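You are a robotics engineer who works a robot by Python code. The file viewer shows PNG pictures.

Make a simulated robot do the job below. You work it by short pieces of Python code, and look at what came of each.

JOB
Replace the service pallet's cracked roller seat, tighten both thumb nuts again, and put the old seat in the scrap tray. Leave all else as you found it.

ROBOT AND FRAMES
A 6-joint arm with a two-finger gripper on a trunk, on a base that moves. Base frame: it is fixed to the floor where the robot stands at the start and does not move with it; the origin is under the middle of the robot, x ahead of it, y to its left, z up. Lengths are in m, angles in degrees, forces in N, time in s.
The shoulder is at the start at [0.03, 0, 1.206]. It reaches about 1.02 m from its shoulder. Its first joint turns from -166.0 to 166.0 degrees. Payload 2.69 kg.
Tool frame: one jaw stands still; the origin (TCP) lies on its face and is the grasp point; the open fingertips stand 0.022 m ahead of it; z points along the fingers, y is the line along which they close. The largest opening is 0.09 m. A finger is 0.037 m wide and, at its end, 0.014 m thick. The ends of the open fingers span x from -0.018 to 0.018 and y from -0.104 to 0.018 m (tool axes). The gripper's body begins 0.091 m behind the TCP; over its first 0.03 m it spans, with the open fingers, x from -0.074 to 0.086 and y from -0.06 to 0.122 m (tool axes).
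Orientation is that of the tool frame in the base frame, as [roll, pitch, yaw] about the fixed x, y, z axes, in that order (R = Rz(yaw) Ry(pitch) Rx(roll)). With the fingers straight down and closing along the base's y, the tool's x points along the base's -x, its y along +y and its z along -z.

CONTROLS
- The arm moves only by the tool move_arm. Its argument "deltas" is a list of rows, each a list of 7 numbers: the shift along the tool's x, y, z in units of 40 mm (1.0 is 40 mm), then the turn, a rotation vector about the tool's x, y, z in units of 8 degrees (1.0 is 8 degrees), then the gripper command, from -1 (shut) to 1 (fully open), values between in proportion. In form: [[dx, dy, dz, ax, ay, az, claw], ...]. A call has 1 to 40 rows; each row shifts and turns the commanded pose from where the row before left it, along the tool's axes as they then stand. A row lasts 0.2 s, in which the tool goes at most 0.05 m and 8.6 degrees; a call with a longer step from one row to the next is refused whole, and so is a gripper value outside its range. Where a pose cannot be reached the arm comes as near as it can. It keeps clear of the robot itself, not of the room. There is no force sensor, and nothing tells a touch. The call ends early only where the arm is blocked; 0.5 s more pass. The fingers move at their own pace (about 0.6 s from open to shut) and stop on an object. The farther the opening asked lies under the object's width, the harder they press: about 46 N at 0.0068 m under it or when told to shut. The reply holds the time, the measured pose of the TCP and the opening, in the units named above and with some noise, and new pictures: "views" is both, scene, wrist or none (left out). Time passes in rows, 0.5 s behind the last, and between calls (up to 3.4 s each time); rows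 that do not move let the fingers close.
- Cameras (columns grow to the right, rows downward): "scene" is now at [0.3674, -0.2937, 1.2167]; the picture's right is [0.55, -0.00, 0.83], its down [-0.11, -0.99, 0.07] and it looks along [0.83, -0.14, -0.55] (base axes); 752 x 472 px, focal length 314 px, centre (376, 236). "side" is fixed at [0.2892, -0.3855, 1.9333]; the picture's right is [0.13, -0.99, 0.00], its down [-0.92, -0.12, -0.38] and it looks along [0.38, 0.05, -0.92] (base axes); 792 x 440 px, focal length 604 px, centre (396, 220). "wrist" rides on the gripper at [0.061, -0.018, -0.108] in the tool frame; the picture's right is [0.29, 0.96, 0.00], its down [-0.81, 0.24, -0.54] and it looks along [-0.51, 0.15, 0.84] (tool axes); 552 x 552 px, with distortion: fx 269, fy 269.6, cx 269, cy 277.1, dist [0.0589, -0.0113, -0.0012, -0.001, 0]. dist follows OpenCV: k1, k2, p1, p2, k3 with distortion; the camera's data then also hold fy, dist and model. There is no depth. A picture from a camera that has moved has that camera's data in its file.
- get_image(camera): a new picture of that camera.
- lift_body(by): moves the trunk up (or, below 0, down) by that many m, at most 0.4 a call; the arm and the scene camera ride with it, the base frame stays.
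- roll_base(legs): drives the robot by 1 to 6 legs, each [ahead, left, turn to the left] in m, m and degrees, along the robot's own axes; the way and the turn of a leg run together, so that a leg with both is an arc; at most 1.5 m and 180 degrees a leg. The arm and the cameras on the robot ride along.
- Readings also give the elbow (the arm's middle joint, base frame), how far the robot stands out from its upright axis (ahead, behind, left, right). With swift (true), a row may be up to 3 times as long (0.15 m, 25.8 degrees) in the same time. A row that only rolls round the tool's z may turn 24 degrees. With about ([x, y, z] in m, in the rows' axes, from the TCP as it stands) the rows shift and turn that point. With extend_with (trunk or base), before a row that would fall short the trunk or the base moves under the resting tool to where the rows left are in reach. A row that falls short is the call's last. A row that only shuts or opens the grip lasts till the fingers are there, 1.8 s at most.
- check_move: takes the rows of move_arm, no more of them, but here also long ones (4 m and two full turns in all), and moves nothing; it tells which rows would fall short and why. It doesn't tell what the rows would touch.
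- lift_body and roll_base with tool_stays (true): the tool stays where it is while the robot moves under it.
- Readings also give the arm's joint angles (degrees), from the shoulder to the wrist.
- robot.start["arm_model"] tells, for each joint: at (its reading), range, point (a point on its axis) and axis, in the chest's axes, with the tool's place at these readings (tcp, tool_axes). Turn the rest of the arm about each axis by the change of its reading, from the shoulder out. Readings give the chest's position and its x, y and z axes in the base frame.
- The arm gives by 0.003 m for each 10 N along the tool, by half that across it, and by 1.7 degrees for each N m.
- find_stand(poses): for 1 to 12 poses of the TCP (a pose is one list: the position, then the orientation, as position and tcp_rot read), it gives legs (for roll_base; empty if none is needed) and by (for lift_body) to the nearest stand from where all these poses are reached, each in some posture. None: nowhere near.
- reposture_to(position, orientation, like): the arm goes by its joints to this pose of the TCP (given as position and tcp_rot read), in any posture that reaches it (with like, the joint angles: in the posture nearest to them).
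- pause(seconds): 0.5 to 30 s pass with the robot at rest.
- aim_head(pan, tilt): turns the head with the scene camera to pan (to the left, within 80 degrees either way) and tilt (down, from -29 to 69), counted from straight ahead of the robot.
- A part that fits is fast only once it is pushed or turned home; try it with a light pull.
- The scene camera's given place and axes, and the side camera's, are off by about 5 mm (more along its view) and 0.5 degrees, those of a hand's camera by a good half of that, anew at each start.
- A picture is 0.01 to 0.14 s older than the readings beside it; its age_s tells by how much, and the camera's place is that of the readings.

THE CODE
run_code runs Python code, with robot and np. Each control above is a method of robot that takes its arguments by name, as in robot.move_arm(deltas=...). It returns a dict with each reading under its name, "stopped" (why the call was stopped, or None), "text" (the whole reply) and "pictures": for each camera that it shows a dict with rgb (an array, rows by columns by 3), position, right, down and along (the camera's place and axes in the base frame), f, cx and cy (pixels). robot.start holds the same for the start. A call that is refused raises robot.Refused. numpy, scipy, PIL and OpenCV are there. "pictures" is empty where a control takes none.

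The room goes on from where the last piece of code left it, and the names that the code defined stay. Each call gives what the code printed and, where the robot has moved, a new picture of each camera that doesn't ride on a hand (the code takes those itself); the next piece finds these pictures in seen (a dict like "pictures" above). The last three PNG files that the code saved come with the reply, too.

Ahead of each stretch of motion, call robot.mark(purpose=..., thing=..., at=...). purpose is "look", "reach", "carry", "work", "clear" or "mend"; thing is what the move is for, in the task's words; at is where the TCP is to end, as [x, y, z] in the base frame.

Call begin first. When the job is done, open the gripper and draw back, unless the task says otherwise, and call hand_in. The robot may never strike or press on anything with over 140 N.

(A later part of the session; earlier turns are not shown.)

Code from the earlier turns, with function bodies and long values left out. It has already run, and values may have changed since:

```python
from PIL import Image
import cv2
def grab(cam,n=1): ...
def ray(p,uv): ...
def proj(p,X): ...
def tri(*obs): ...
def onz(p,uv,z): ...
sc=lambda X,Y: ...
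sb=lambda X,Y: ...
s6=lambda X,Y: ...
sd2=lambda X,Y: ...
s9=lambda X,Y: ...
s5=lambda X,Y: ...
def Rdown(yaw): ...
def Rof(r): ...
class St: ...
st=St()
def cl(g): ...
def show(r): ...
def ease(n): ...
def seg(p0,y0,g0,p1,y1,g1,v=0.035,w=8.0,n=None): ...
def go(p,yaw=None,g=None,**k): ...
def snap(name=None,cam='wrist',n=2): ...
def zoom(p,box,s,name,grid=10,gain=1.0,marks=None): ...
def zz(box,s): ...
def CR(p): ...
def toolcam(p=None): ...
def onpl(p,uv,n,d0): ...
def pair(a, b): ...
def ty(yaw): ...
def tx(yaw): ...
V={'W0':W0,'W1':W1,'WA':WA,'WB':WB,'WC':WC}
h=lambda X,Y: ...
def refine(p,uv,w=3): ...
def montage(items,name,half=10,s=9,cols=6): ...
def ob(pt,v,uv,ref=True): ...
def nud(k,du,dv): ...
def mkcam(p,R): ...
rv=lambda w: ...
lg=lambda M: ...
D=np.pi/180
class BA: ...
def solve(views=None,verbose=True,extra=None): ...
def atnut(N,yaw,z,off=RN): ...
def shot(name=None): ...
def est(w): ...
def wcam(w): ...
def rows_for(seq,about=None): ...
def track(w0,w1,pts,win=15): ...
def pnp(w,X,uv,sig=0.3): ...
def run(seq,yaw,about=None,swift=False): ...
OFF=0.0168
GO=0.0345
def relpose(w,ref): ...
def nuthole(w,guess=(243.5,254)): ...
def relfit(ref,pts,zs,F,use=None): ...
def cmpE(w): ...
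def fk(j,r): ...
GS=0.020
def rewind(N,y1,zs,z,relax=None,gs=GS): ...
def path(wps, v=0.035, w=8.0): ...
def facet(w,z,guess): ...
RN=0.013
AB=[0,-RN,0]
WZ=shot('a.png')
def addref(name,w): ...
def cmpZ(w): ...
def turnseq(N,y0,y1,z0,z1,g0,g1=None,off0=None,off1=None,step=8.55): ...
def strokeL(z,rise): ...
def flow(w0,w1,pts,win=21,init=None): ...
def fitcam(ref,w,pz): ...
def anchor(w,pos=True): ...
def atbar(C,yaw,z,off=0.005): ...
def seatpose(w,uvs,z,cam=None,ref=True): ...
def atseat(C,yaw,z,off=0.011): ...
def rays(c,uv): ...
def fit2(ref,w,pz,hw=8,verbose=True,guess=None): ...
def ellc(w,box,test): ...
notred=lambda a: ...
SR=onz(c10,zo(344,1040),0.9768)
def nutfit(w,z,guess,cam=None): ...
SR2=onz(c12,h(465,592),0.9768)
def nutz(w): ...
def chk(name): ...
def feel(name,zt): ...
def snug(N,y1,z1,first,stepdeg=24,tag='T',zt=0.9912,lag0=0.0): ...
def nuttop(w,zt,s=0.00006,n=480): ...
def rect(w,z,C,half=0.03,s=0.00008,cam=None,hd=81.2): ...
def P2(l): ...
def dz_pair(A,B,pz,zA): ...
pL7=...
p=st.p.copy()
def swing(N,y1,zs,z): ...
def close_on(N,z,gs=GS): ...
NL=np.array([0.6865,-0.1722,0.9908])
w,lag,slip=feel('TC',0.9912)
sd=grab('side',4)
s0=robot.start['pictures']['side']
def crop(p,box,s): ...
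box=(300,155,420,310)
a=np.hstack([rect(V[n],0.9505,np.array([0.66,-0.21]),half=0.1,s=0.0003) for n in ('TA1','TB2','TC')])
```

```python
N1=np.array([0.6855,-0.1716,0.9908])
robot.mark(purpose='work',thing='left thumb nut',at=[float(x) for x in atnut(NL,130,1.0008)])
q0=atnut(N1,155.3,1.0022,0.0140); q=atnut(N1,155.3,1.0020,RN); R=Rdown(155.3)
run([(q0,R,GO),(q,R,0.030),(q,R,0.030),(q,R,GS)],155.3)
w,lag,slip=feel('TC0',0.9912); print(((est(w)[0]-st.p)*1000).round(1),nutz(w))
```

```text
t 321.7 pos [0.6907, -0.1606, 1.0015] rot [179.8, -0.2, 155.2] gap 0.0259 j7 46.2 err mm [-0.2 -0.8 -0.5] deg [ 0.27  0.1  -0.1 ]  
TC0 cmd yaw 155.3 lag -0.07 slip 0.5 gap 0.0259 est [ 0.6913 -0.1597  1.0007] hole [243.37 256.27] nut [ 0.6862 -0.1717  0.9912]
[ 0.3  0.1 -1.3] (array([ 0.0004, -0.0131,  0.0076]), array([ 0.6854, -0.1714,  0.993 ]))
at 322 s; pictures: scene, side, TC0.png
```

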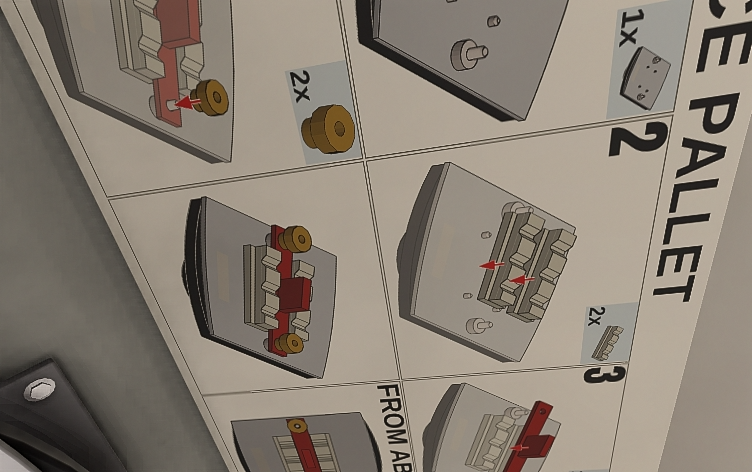

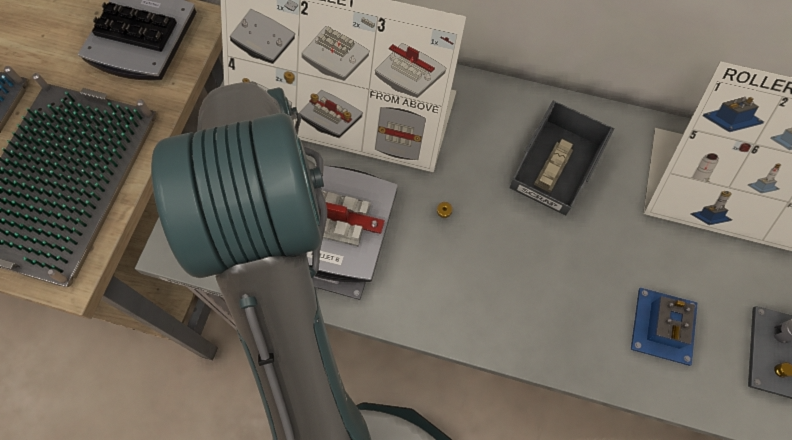

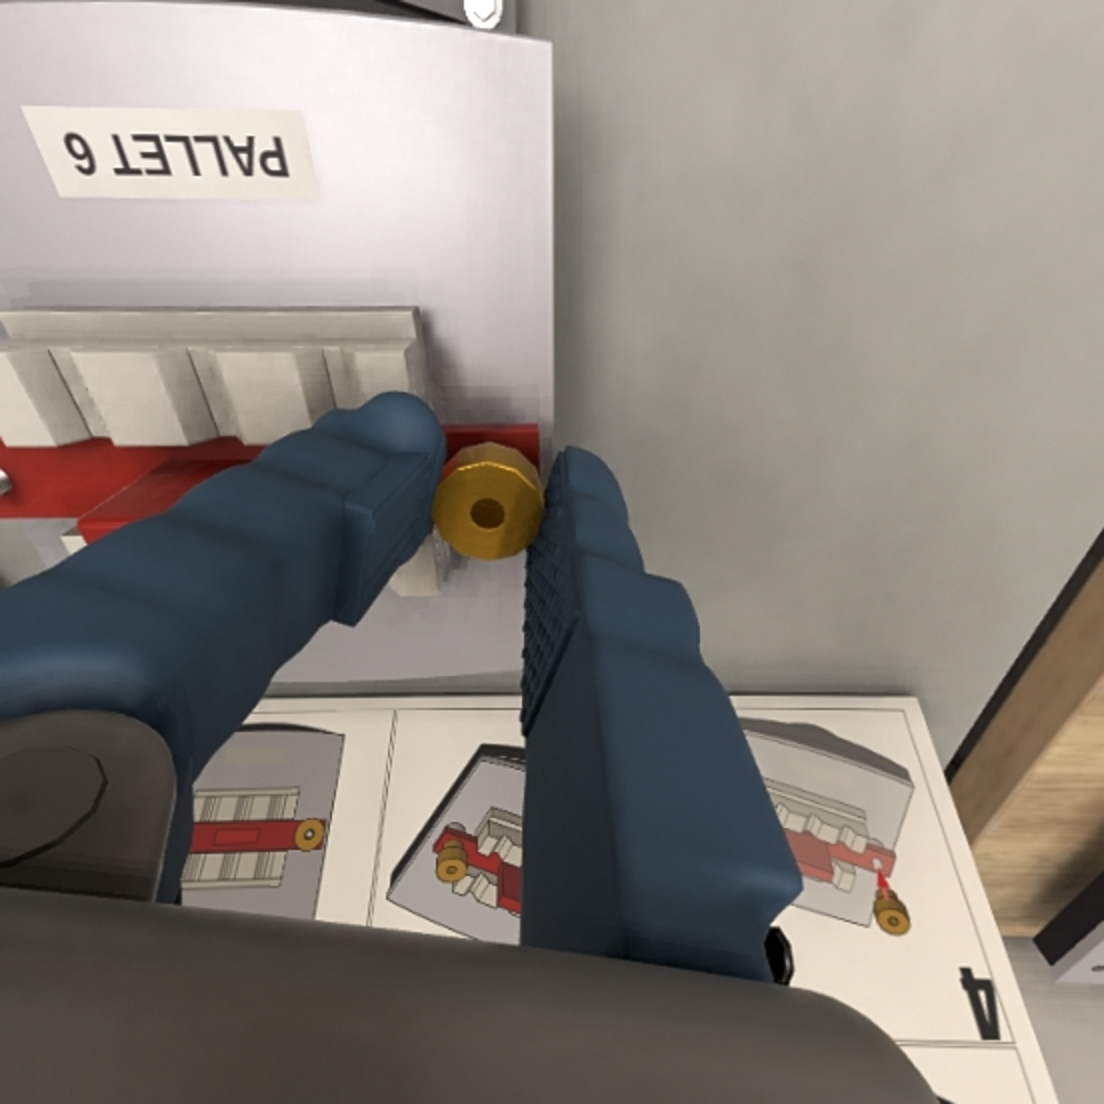

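```python
def snug(N,y1,z1,first,stepdeg=22,tag='T',zt=0.9912,lagmax=1.4):
    y0,z0=st.yaw,st.p[2]; zf=lambda y:z0+(z1-z0)*(y0-y)/(y0-y1)
    y=y0-first; k=1
    while True:
        run(turnseq(N,st.yaw,y,zf(st.yaw),zf(y),GS),y,AB)
        w,lag,slip=feel(tag+str(k),zt); k+=1
        if lag>lagmax or abs(slip)>4 or w['r']['finger_gap']>0.0265 or w['r']['finger_gap']<0.024: print('resistance'); return w
        if y<=y1: print('stroke end'); return w
        y=y-stepdeg if y-stepdeg>y1+8 else y1
NL=np.array([0.6861,-0.1721,0.9908])
w=snug(NL,45,1.0012,22,tag='TC')
```

```text
t 322.9 pos [0.6934, -0.1622, 1.001] rot [179.9, -0.4, 133.7] gap 0.0259 j7 66.7 err mm [-2.2  1.  -0.8] deg [0.36 0.2  0.4 ]  
TC1 cmd yaw 133.3 lag 0.53 slip 3.0 gap 0.0259 est [ 0.6946 -0.1629  1.0007] hole [243.66 255.46] nut [ 0.6852 -0.1718  0.9912]
t 323.9 pos [0.698, -0.1668, 0.9994] rot [179.7, -0.2, 112.6] gap 0.0259 j7 87.8 err mm [-0.2  0.6 -2.3] deg [ 0.3 -0.2  1.3]  
TC2 cmd yaw 111.30000000000001 lag 1.21 slip 3.7 gap 0.0259 est [ 0.6981 -0.1664  1.0002] hole [243.62 254.96] nut [ 0.6859 -0.1709  0.9912]
t 325.0 pos [0.6993, -0.1723, 0.9992] rot [179.7, -0.1, 90.1] gap 0.0262 j7 110.4 err mm [ 0.2 -0.  -2.3] deg [ 0.1 -0.3  0.8]  
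TC3 cmd yaw 89.30000000000001 lag 0.93 slip 7.7 gap 0.0262 est [ 0.6993 -0.1717  1.0006] hole [243.23 253.94] nut [ 0.6861 -0.1712  0.9912]
resistance
at 325 s; pictures: scene, side, TC1.png, TC2.png, TC3.png
```

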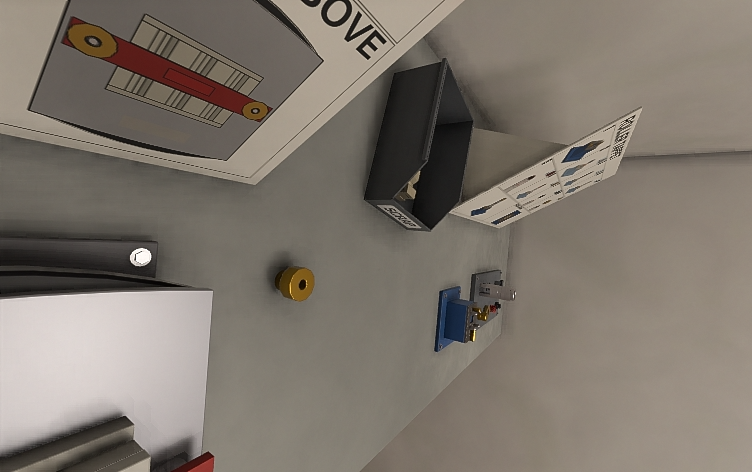

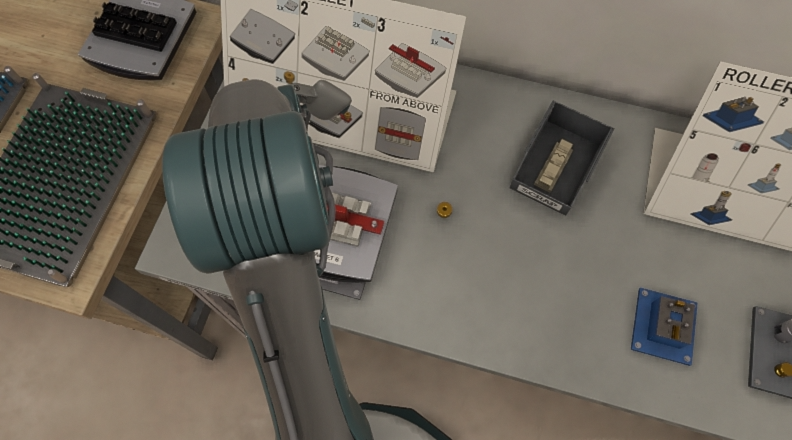

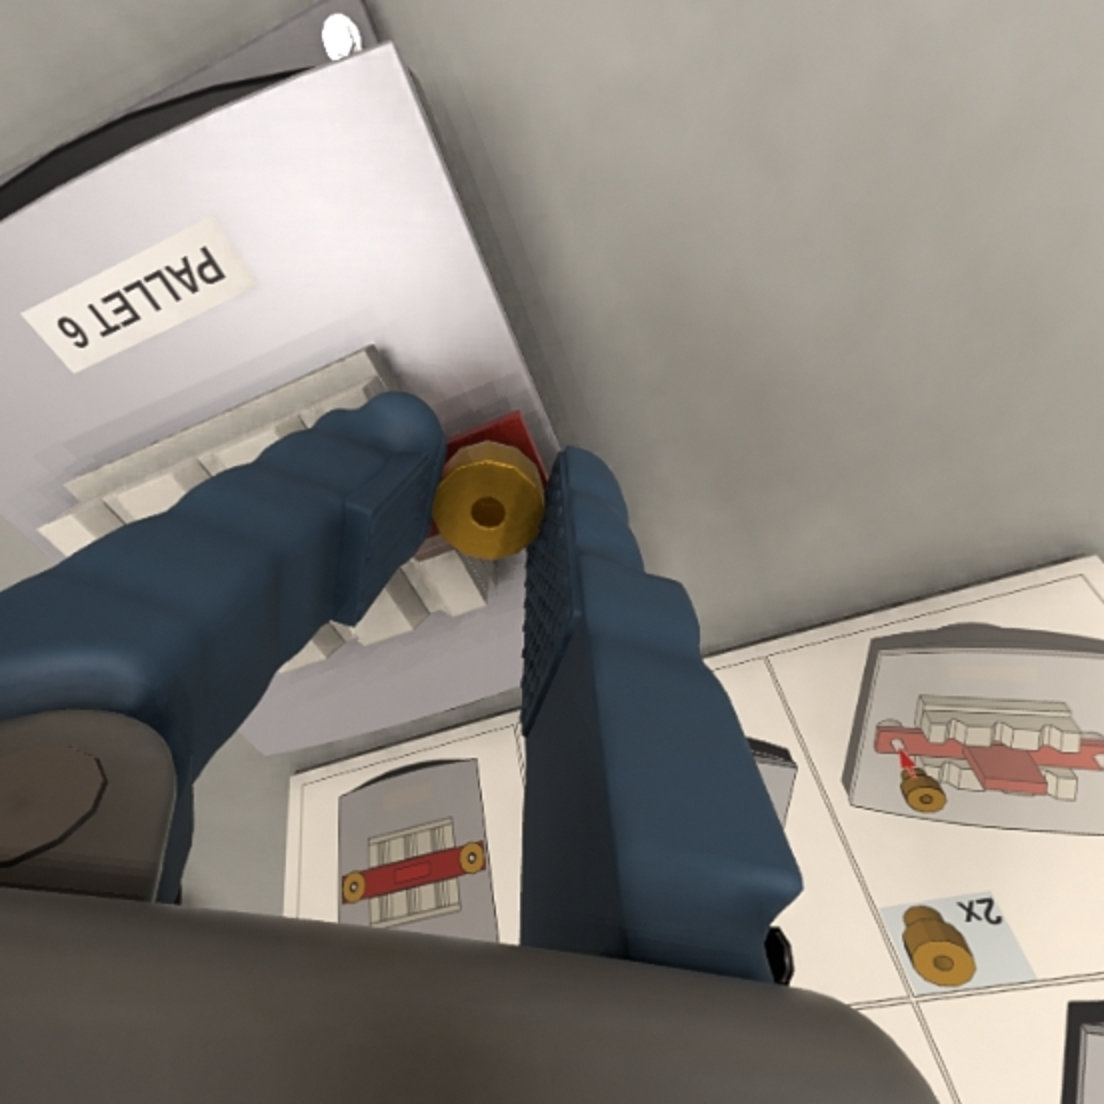

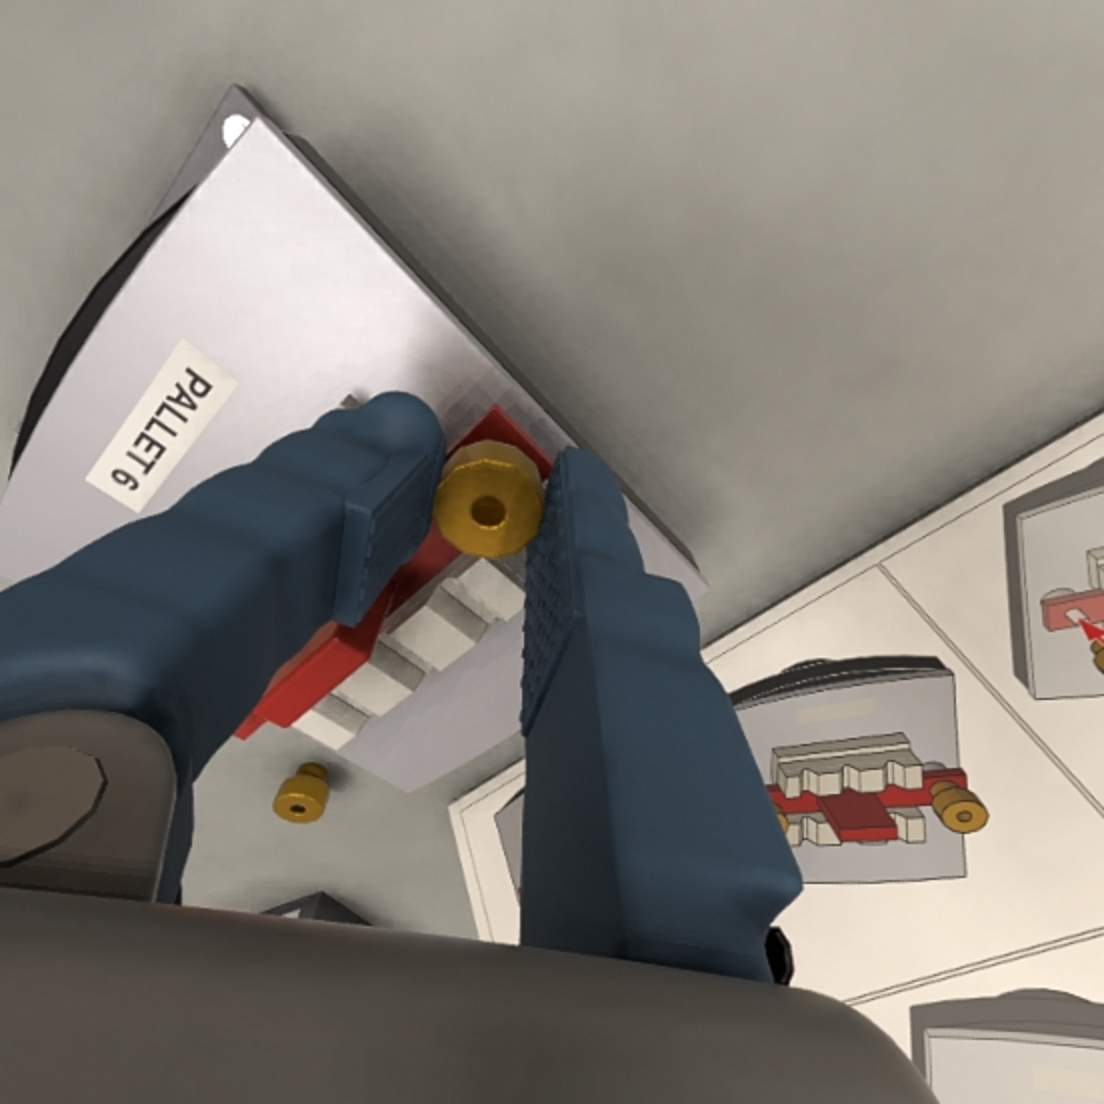

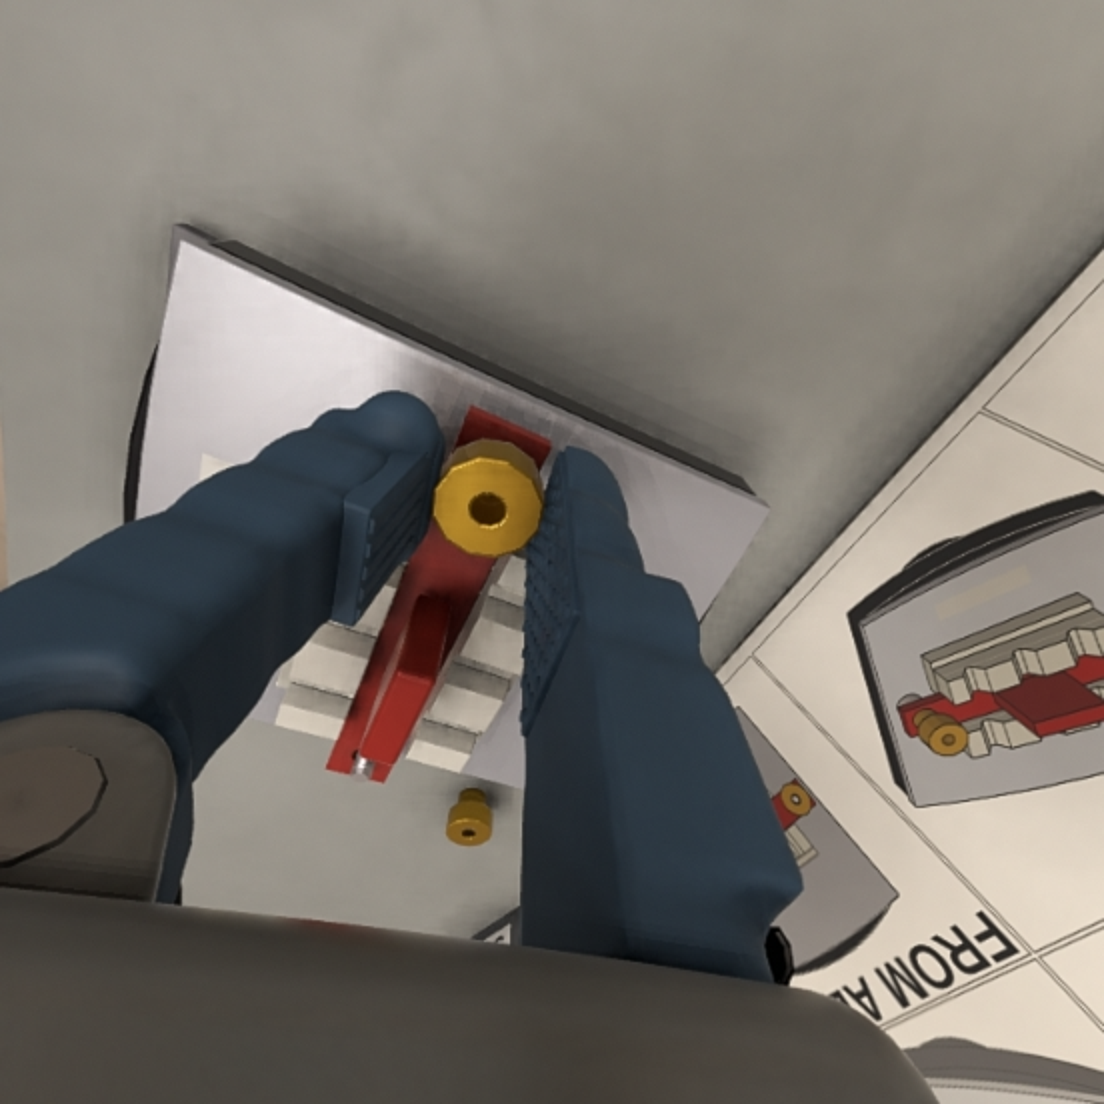

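```python
robot.mark(purpose='work',thing='left thumb nut',at=[float(x) for x in atnut(NL,69,1.0003)])
run(turnseq(NL,st.yaw,69,1.0008,1.0001,0.0188),69,AB)
w,lag,slip=feel('TC4',0.9912); print(nutfit(w,0.9912,nuthole(w)[0]))
```

```text
t 326.1 pos [0.6979, -0.1757, 0.9992] rot [179.7, -0.4, 69.4] gap 0.026 j7 130.2 err mm [-0.3  1.1 -0.9] deg [ 0.27 -0.42  0.4 ]  
TC4 cmd yaw 69 lag 0.38 slip -2.1 gap 0.026 est [ 0.6986 -0.1754  0.9997] hole [243.33 256.14] nut [ 0.6864 -0.1709  0.9912]
(array([ 0.6864, -0.1709,  0.9912]), np.float64(7.3), np.float64(0.01323), array([243.29, 256.35]))
at 326 s; pictures: scene, side, TC4.png
```

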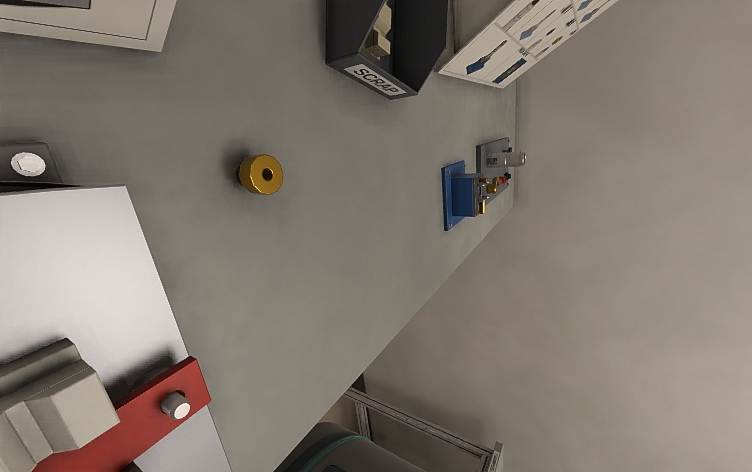

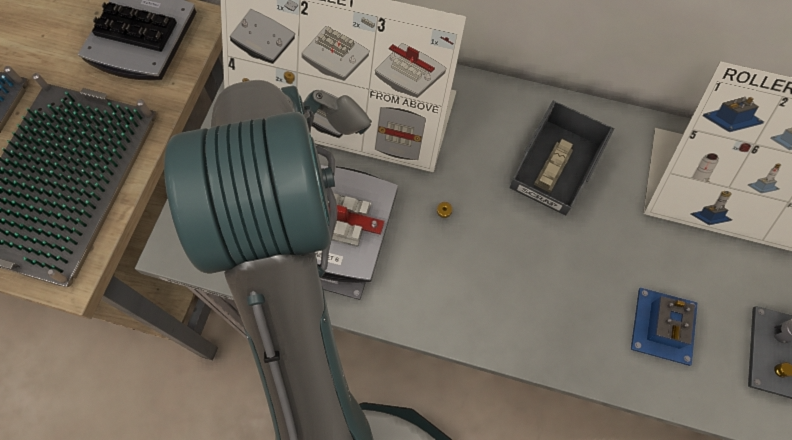

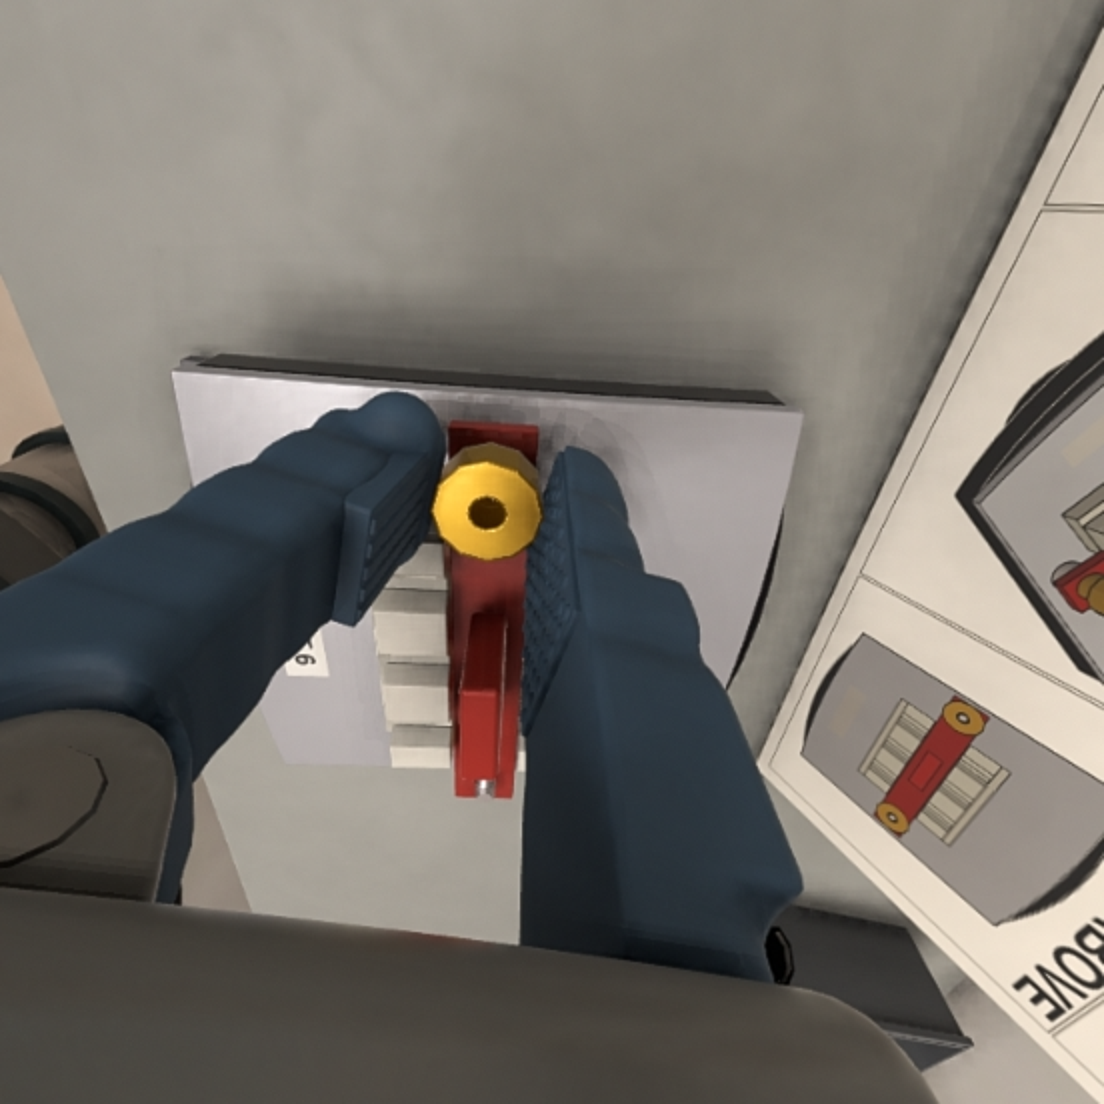

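```python
run(turnseq(NL,69,53,1.0006,1.0010,0.0188),53,AB)
w,lag,slip=feel('TC5',0.9912); print(nutfit(w,0.9912,nuthole(w)[0]))
```

```text
t 326.9 pos [0.6965, -0.1807, 1.0005] rot [179.7, -0.2, 53.6] gap 0.0265 j7 146.4 err mm [ 0.  -0.8 -0.5] deg [-0.02 -0.36  0.6 ]  
TC5 cmd yaw 53 lag 0.6 slip 9.9 gap 0.0265 est [ 0.6957 -0.1796  1.0004] hole [243.59 253.88] nut [ 0.6856 -0.1712  0.9912]
(array([ 0.6856, -0.1712,  0.9912]), np.float64(3.5), np.float64(0.01328), array([243.5 , 254.13]))
at 327 s; pictures: scene, side, TC5.png
```

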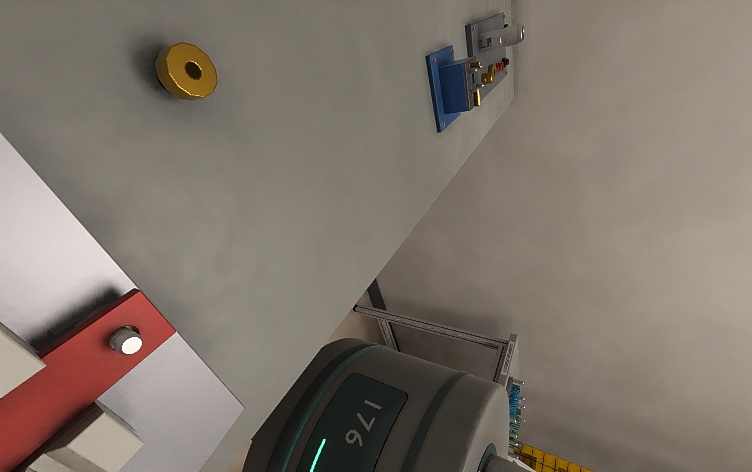

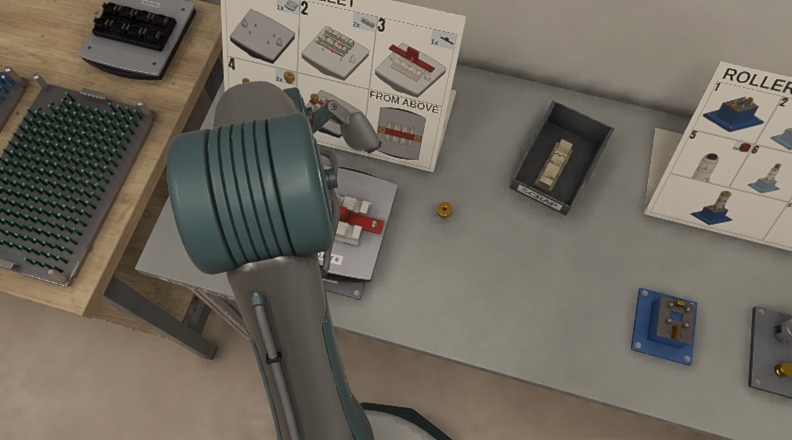

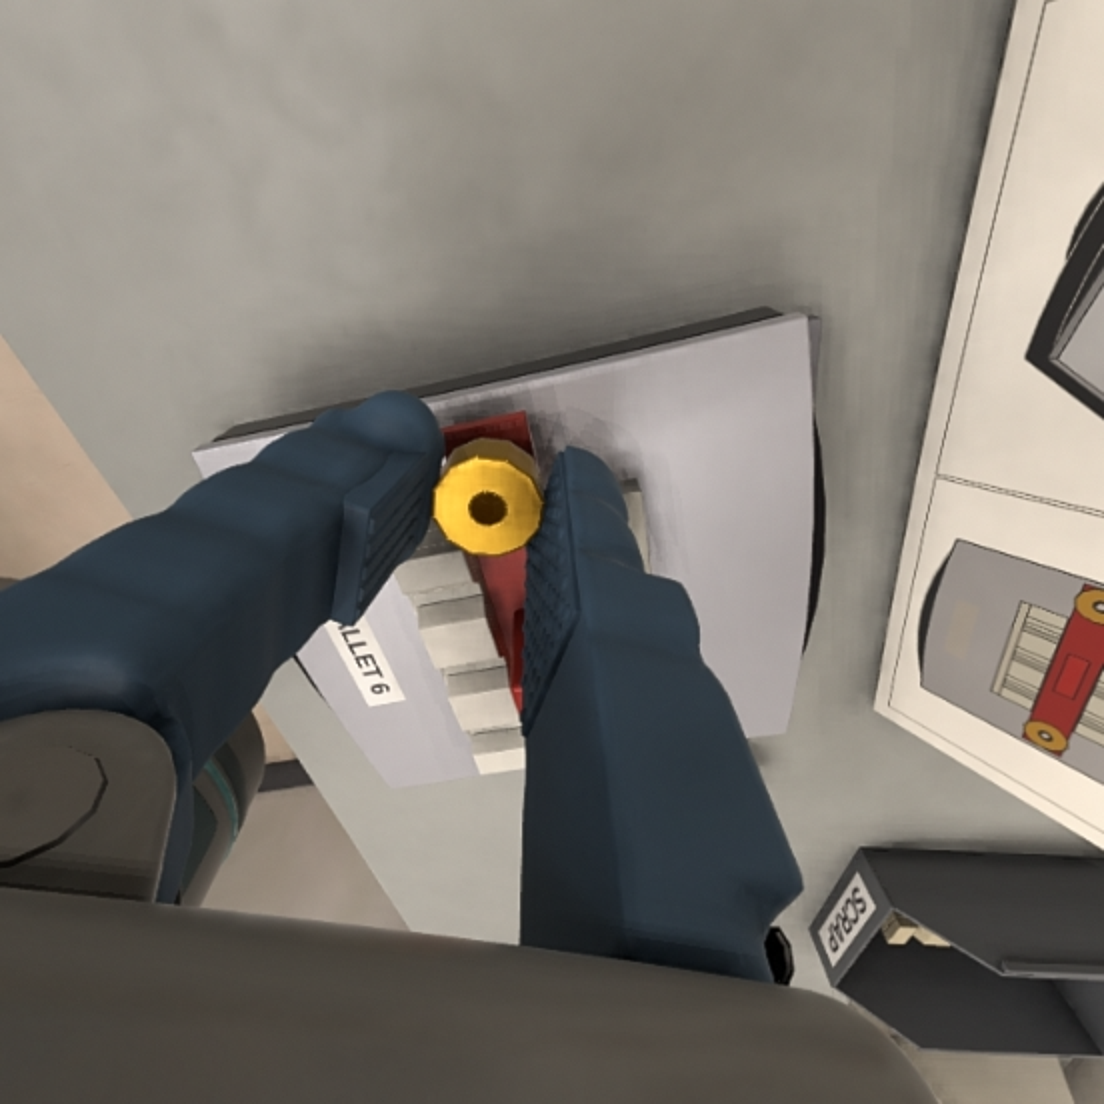

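```python
print('WZ',nutfit(WZ,0.9922,nuthole(WZ)[0]), np.degrees(np.arctan2(est(WZ)[1][1,0],est(WZ)[1][0,0])))
for n in ('L7','L11','TA5','TB9'):
    w_=V[n]; u=proj(wcam(w_),np.array([0.7337,-0.4254,0.9227])); print(n,u,nutfit(w_,0.9227,u))
print(est(V['TC5'])[0]-st.p)
```

```text
WZ (array([ 0.6862, -0.1727,  0.9922]), np.float64(3.5), np.float64(0.01323), array([243.7, 255.5])) 5.323724093818012
L7 [440.5533 370.1502] (array([ 0.7332, -0.4217,  0.9227]), np.float64(5.5), np.float64(0.01353), array([438.78, 368.45]))
L11 [441.491 371.138] (array([ 0.7332, -0.4218,  0.9227]), np.float64(5.6), np.float64(0.01354), array([439.69, 369.45]))
TA5 [459.1879 361.8889] (array([ 0.733 , -0.4214,  0.9227]), np.float64(2.7), np.float64(0.01347), array([456.81, 360.18]))
TB9 [456.9978 361.9513] (array([ 0.7331, -0.4218,  0.9227]), np.float64(1.8), np.float64(0.01354), array([454.99, 360.34]))
[-0.0007  0.0003 -0.0006]
at 327 s; pictures: none, as the robot has not moved
```

```python
w=V['TC5']; anchor(w)
NL=np.array([0.6857,-0.1713,0.9908])
a=atnut(NL,st.yaw,1.004,0.0160); b=atnut(NL,st.yaw+4,1.020,0.0165)
robot.mark(purpose='clear',thing='left thumb nut',at=[float(x) for x in b])
y0=st.yaw
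run([(st.p,st.R,GO),(a,st.R,GO),(b,Rdown(y0+4),GO)],y0+4)
NB=np.array([0.7337,-0.4245,0.9227]); hov=atnut(NB,330,0.958,0.0160)
robot.mark(purpose='reach',thing='right thumb nut',at=[float(x) for x in atnut(NB,330,0.930)])
s=path([((0.695,-0.195,1.038),95,GO),((0.690,-0.31,1.042),205,GO),((0.718,-0.415,1.005),300,GO),(hov,330,GO)],v=0.04,w=17)
print(len(s)); run(s,330,swift=True)
w=shot('R1.png'); V['R1']=w; p,R=est(w); print(p,((p-st.p)*1000).round(1),(lg(R@st.R.T)/D).round(2))
u=proj(wcam(w),NB); print(u,nutfit(w,0.9227,u))
```

```text
t 328.5 pos [0.7007, -0.1797, 1.0175] rot [-179.8, 0.1, 57.3] gap 0.0342 j7 142.1 err mm [ 1.1  0.4 -2.5] deg [ 0.02  0.22 -0.3 ]  
18
t 333.0 pos [0.7256, -0.441, 0.957] rot [-180.0, -0.1, -30.6] gap 0.0342 j7 -159.4 err mm [-0.1 -2.6 -1. ] deg [-0.05 -0.09 -0.6 ]  
[ 0.7248 -0.4396  0.956 ] [-0.9 -1.2 -2. ] [ 0.02 -0.1  -0.56]
[239.0812 233.4039] (array([ 0.7333, -0.4242,  0.9227]), np.float64(29.6), np.float64(0.01322), array([238.86, 234.15]))
at 333 s; pictures: scene, side, R1.png
```

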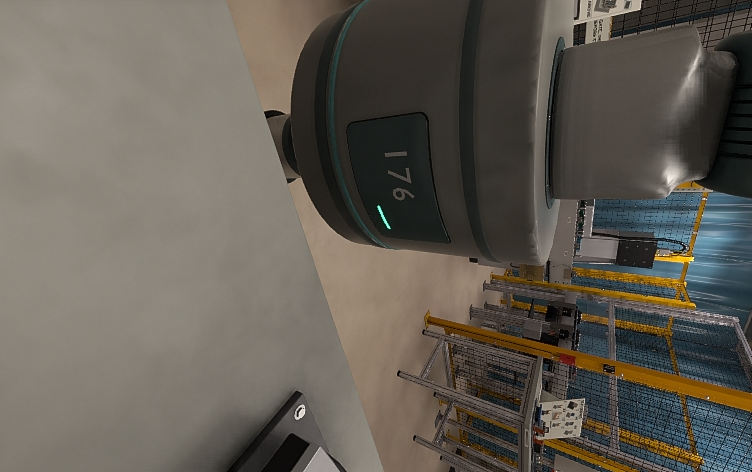

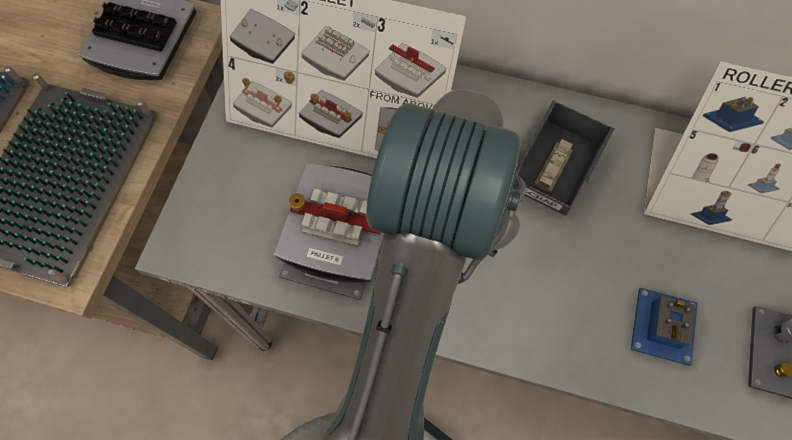

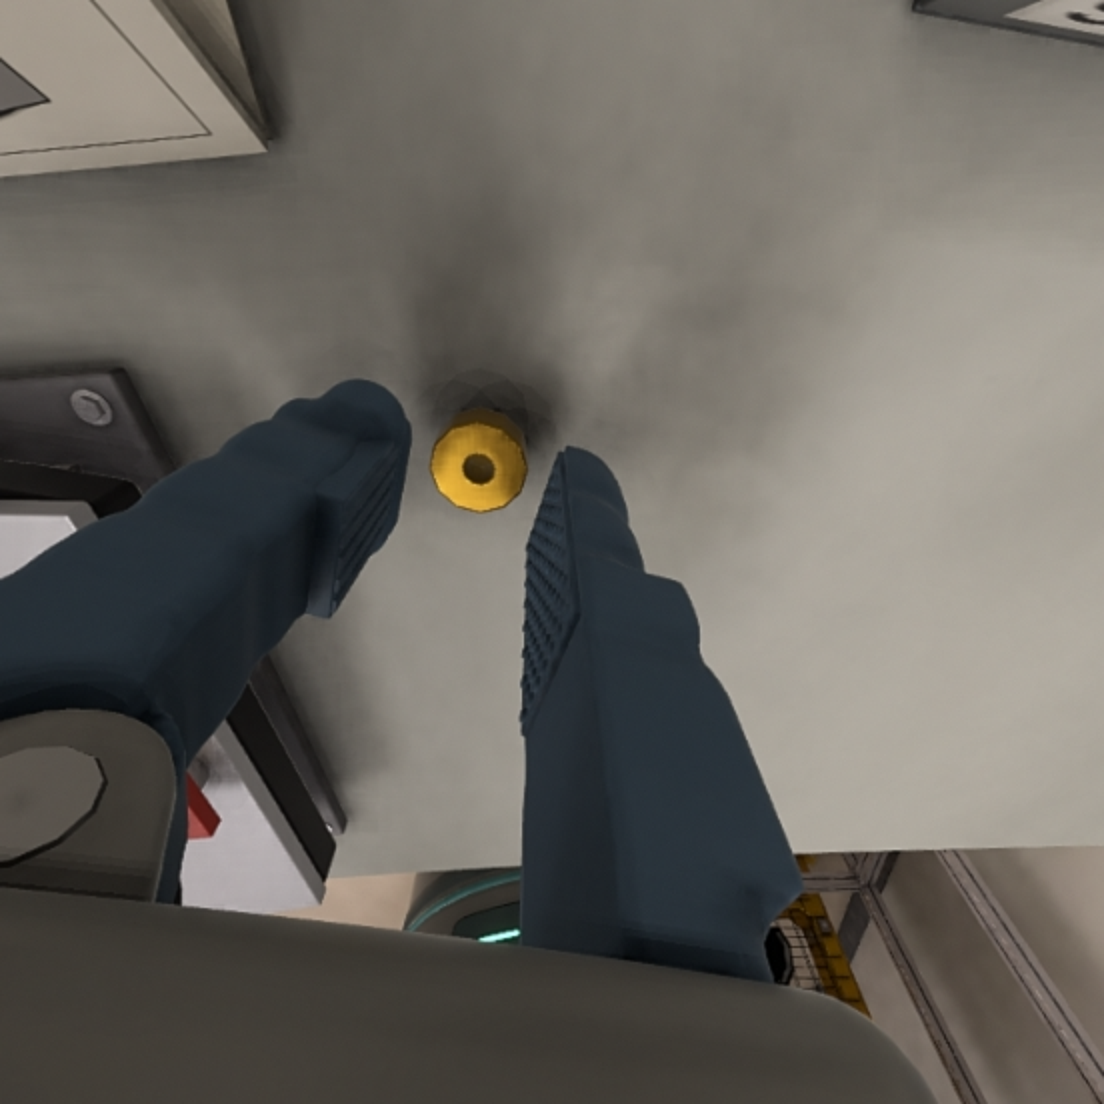

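```python
anchor(w); NB=np.array([0.7333,-0.4242,0.9227])
q=atnut(NB,329.6,0.9297,0.0142)
robot.mark(purpose='reach',thing='right thumb nut',at=[float(x) for x in atnut(NB,329.6,0.9297)])
run(path([(atnut(NB,329.6,0.938,0.0160),329.6,GO,0.014),(q,329.6,0.031,0.006)]),329.6)
w=shot('R2.png'); V['R2']=w; p,R=est(w); print(p,((p-st.p)*1000).round(1),(lg(R@st.R.T)/D).round(2))
u=proj(wcam(w),NB); C=nutfit(w,0.9227,u); print(u,C, 'tool',R.T@(C[0]-p))
sd=grab('side',4); box=(265,155,385,310)
Image.fromarray(np.hstack([crop(s0,box,6),crop(sd,box,6)])).save('z.png')
```

```text
t 334.4 pos [0.7249, -0.4355, 0.9305] rot [-180.0, 0.2, -30.6] gap 0.0305 j7 -159.1 err mm [-1.2  0.9  0.8] deg [ 0.1   0.17 -0.2 ]  
[ 0.7252 -0.4357  0.9312] [-0.9  0.8  1.5] [ 0.13  0.21 -0.19]
[242.0262 253.5983] (array([ 0.733 , -0.4241,  0.9227]), np.float64(29.9), np.float64(0.01324), array([242.08, 254.19])) tool [ 0.0008 -0.0139  0.0085]
at 334 s; pictures: scene, side, R2.png, z.png
```

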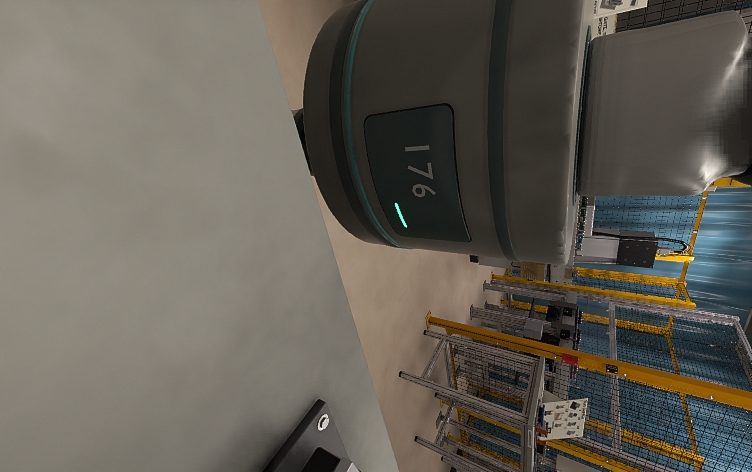

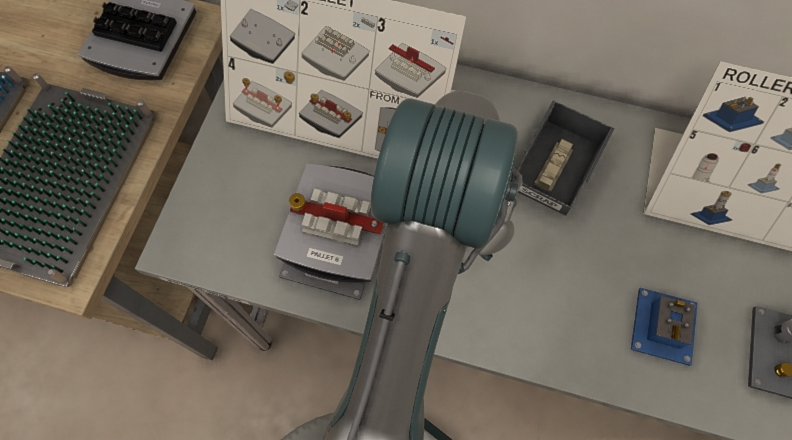

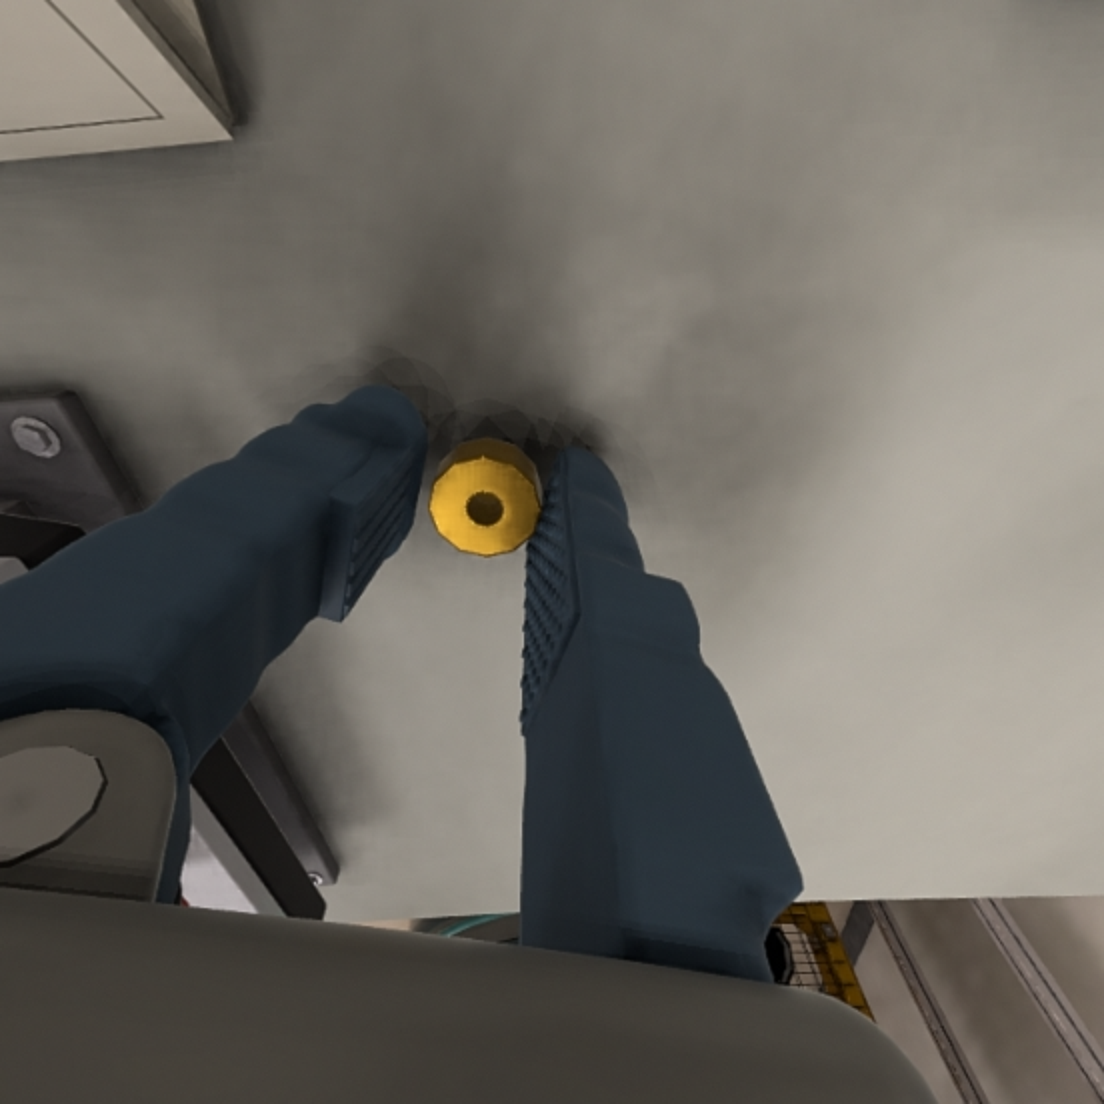

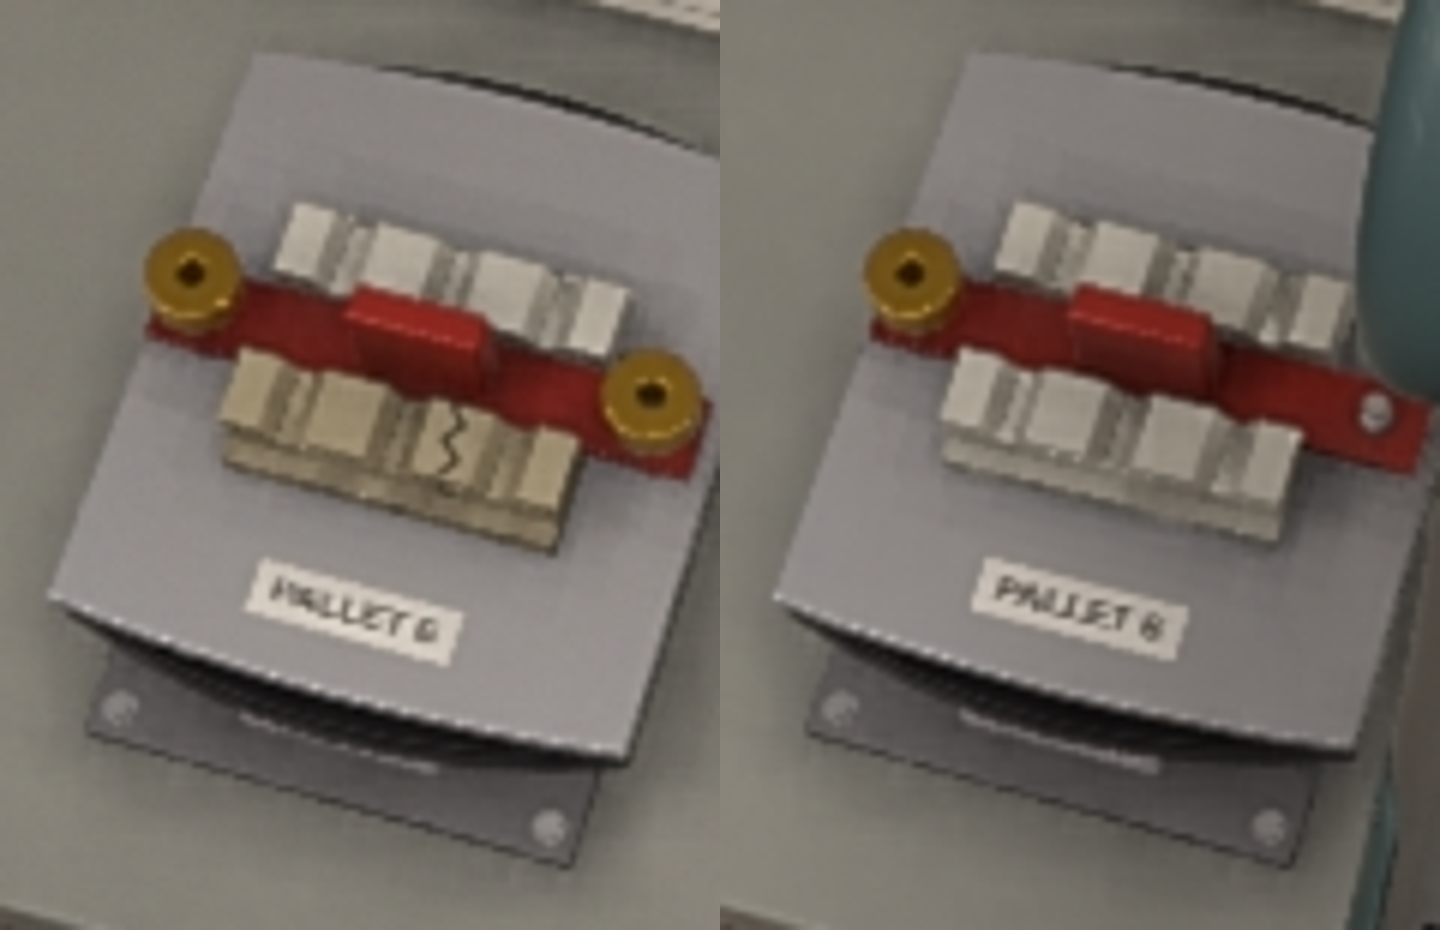

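```python
q=st.p-0.0007*ty(329.6)+0.0004*tx(329.6)+[0,0,-0.0013]
run([(q,st.R,0.031),(q,st.R,0.028),(q,st.R,0.028),(q,st.R,GS)],329.6)
w=chk('R3'); C=nutfit(w,0.9227,nuthole(w)[0]); p,R=est(w); NTR=R.T@(C[0]-p); print(C,NTR)
# right stud from the hand's pod camera in the last pictures at the left nut
def studtop(S,guess):
    a=S['rgb'].astype(float).min(2); u0,v0=int(guess[0])-20,int(guess[1])-20; sub=a[v0:v0+41,u0:u0+41]
    m=(sub>215).astype(np.uint8); n,lab,stt,cen=cv2.connectedComponentsWithStats(m); k=1+np.argmax(stt[1:,4]); return cen[k]+[u0,v0]
for n,g in (('TB7',(133,345)),('TC5',(128,345)),('TC4',(180,410)),('L7',(30,273)),('L11',(33,274)),('TA4',(38,276))):
    w_=V[n]; p,R=est(w_); u=studtop(w_['S'],g)
    try:
        c=dict(w_['S']); print(n,u,onz(c,u,0.9768))
    except Exception as e: print(n,u,e)
print(SR,SR2)
```

```text
t 335.5 pos [0.7263, -0.4347, 0.9293] rot [-180.0, 0.3, -30.6] gap 0.0263 j7 -159.1 err mm [-0.5  1.3  0.9] deg [ 0.15  0.26 -0.2 ]  
R3 est [ 0.7267 -0.4344  0.9296] -cmd [-0.1  1.6  1.2] [ 0.17  0.35 -0.19] hole [243.3 256.6] nut(tool,world) [ 0.0004 -0.0131  0.0073] [ 0.7337 -0.4234  0.9224]
(array([ 0.7337, -0.4234,  0.9227]), np.float64(29.2), np.float64(0.01322), array([243.3 , 256.82])) [ 0.0005 -0.0131  0.0069]
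TB7 [135.9399 346.3219] [ 0.6596 -0.3054  0.9768]
TC5 [131.344 345.064] [ 0.6631 -0.3053  0.9768]
TC4 [179.7353 408.1765] [ 0.665  -0.3062  0.9768]
L7 [ 28.6872 273.5881] [ 0.6595 -0.3047  0.9768]
L11 [ 30.9934 273.6123] [ 0.6596 -0.3047  0.9768]
TA4 [ 38.3675 276.6503] [ 0.6595 -0.3043  0.9768]
[ 0.665  -0.3062  0.9768] [ 0.6646 -0.3055  0.9768]
at 336 s; pictures: scene, side, R3.png
```

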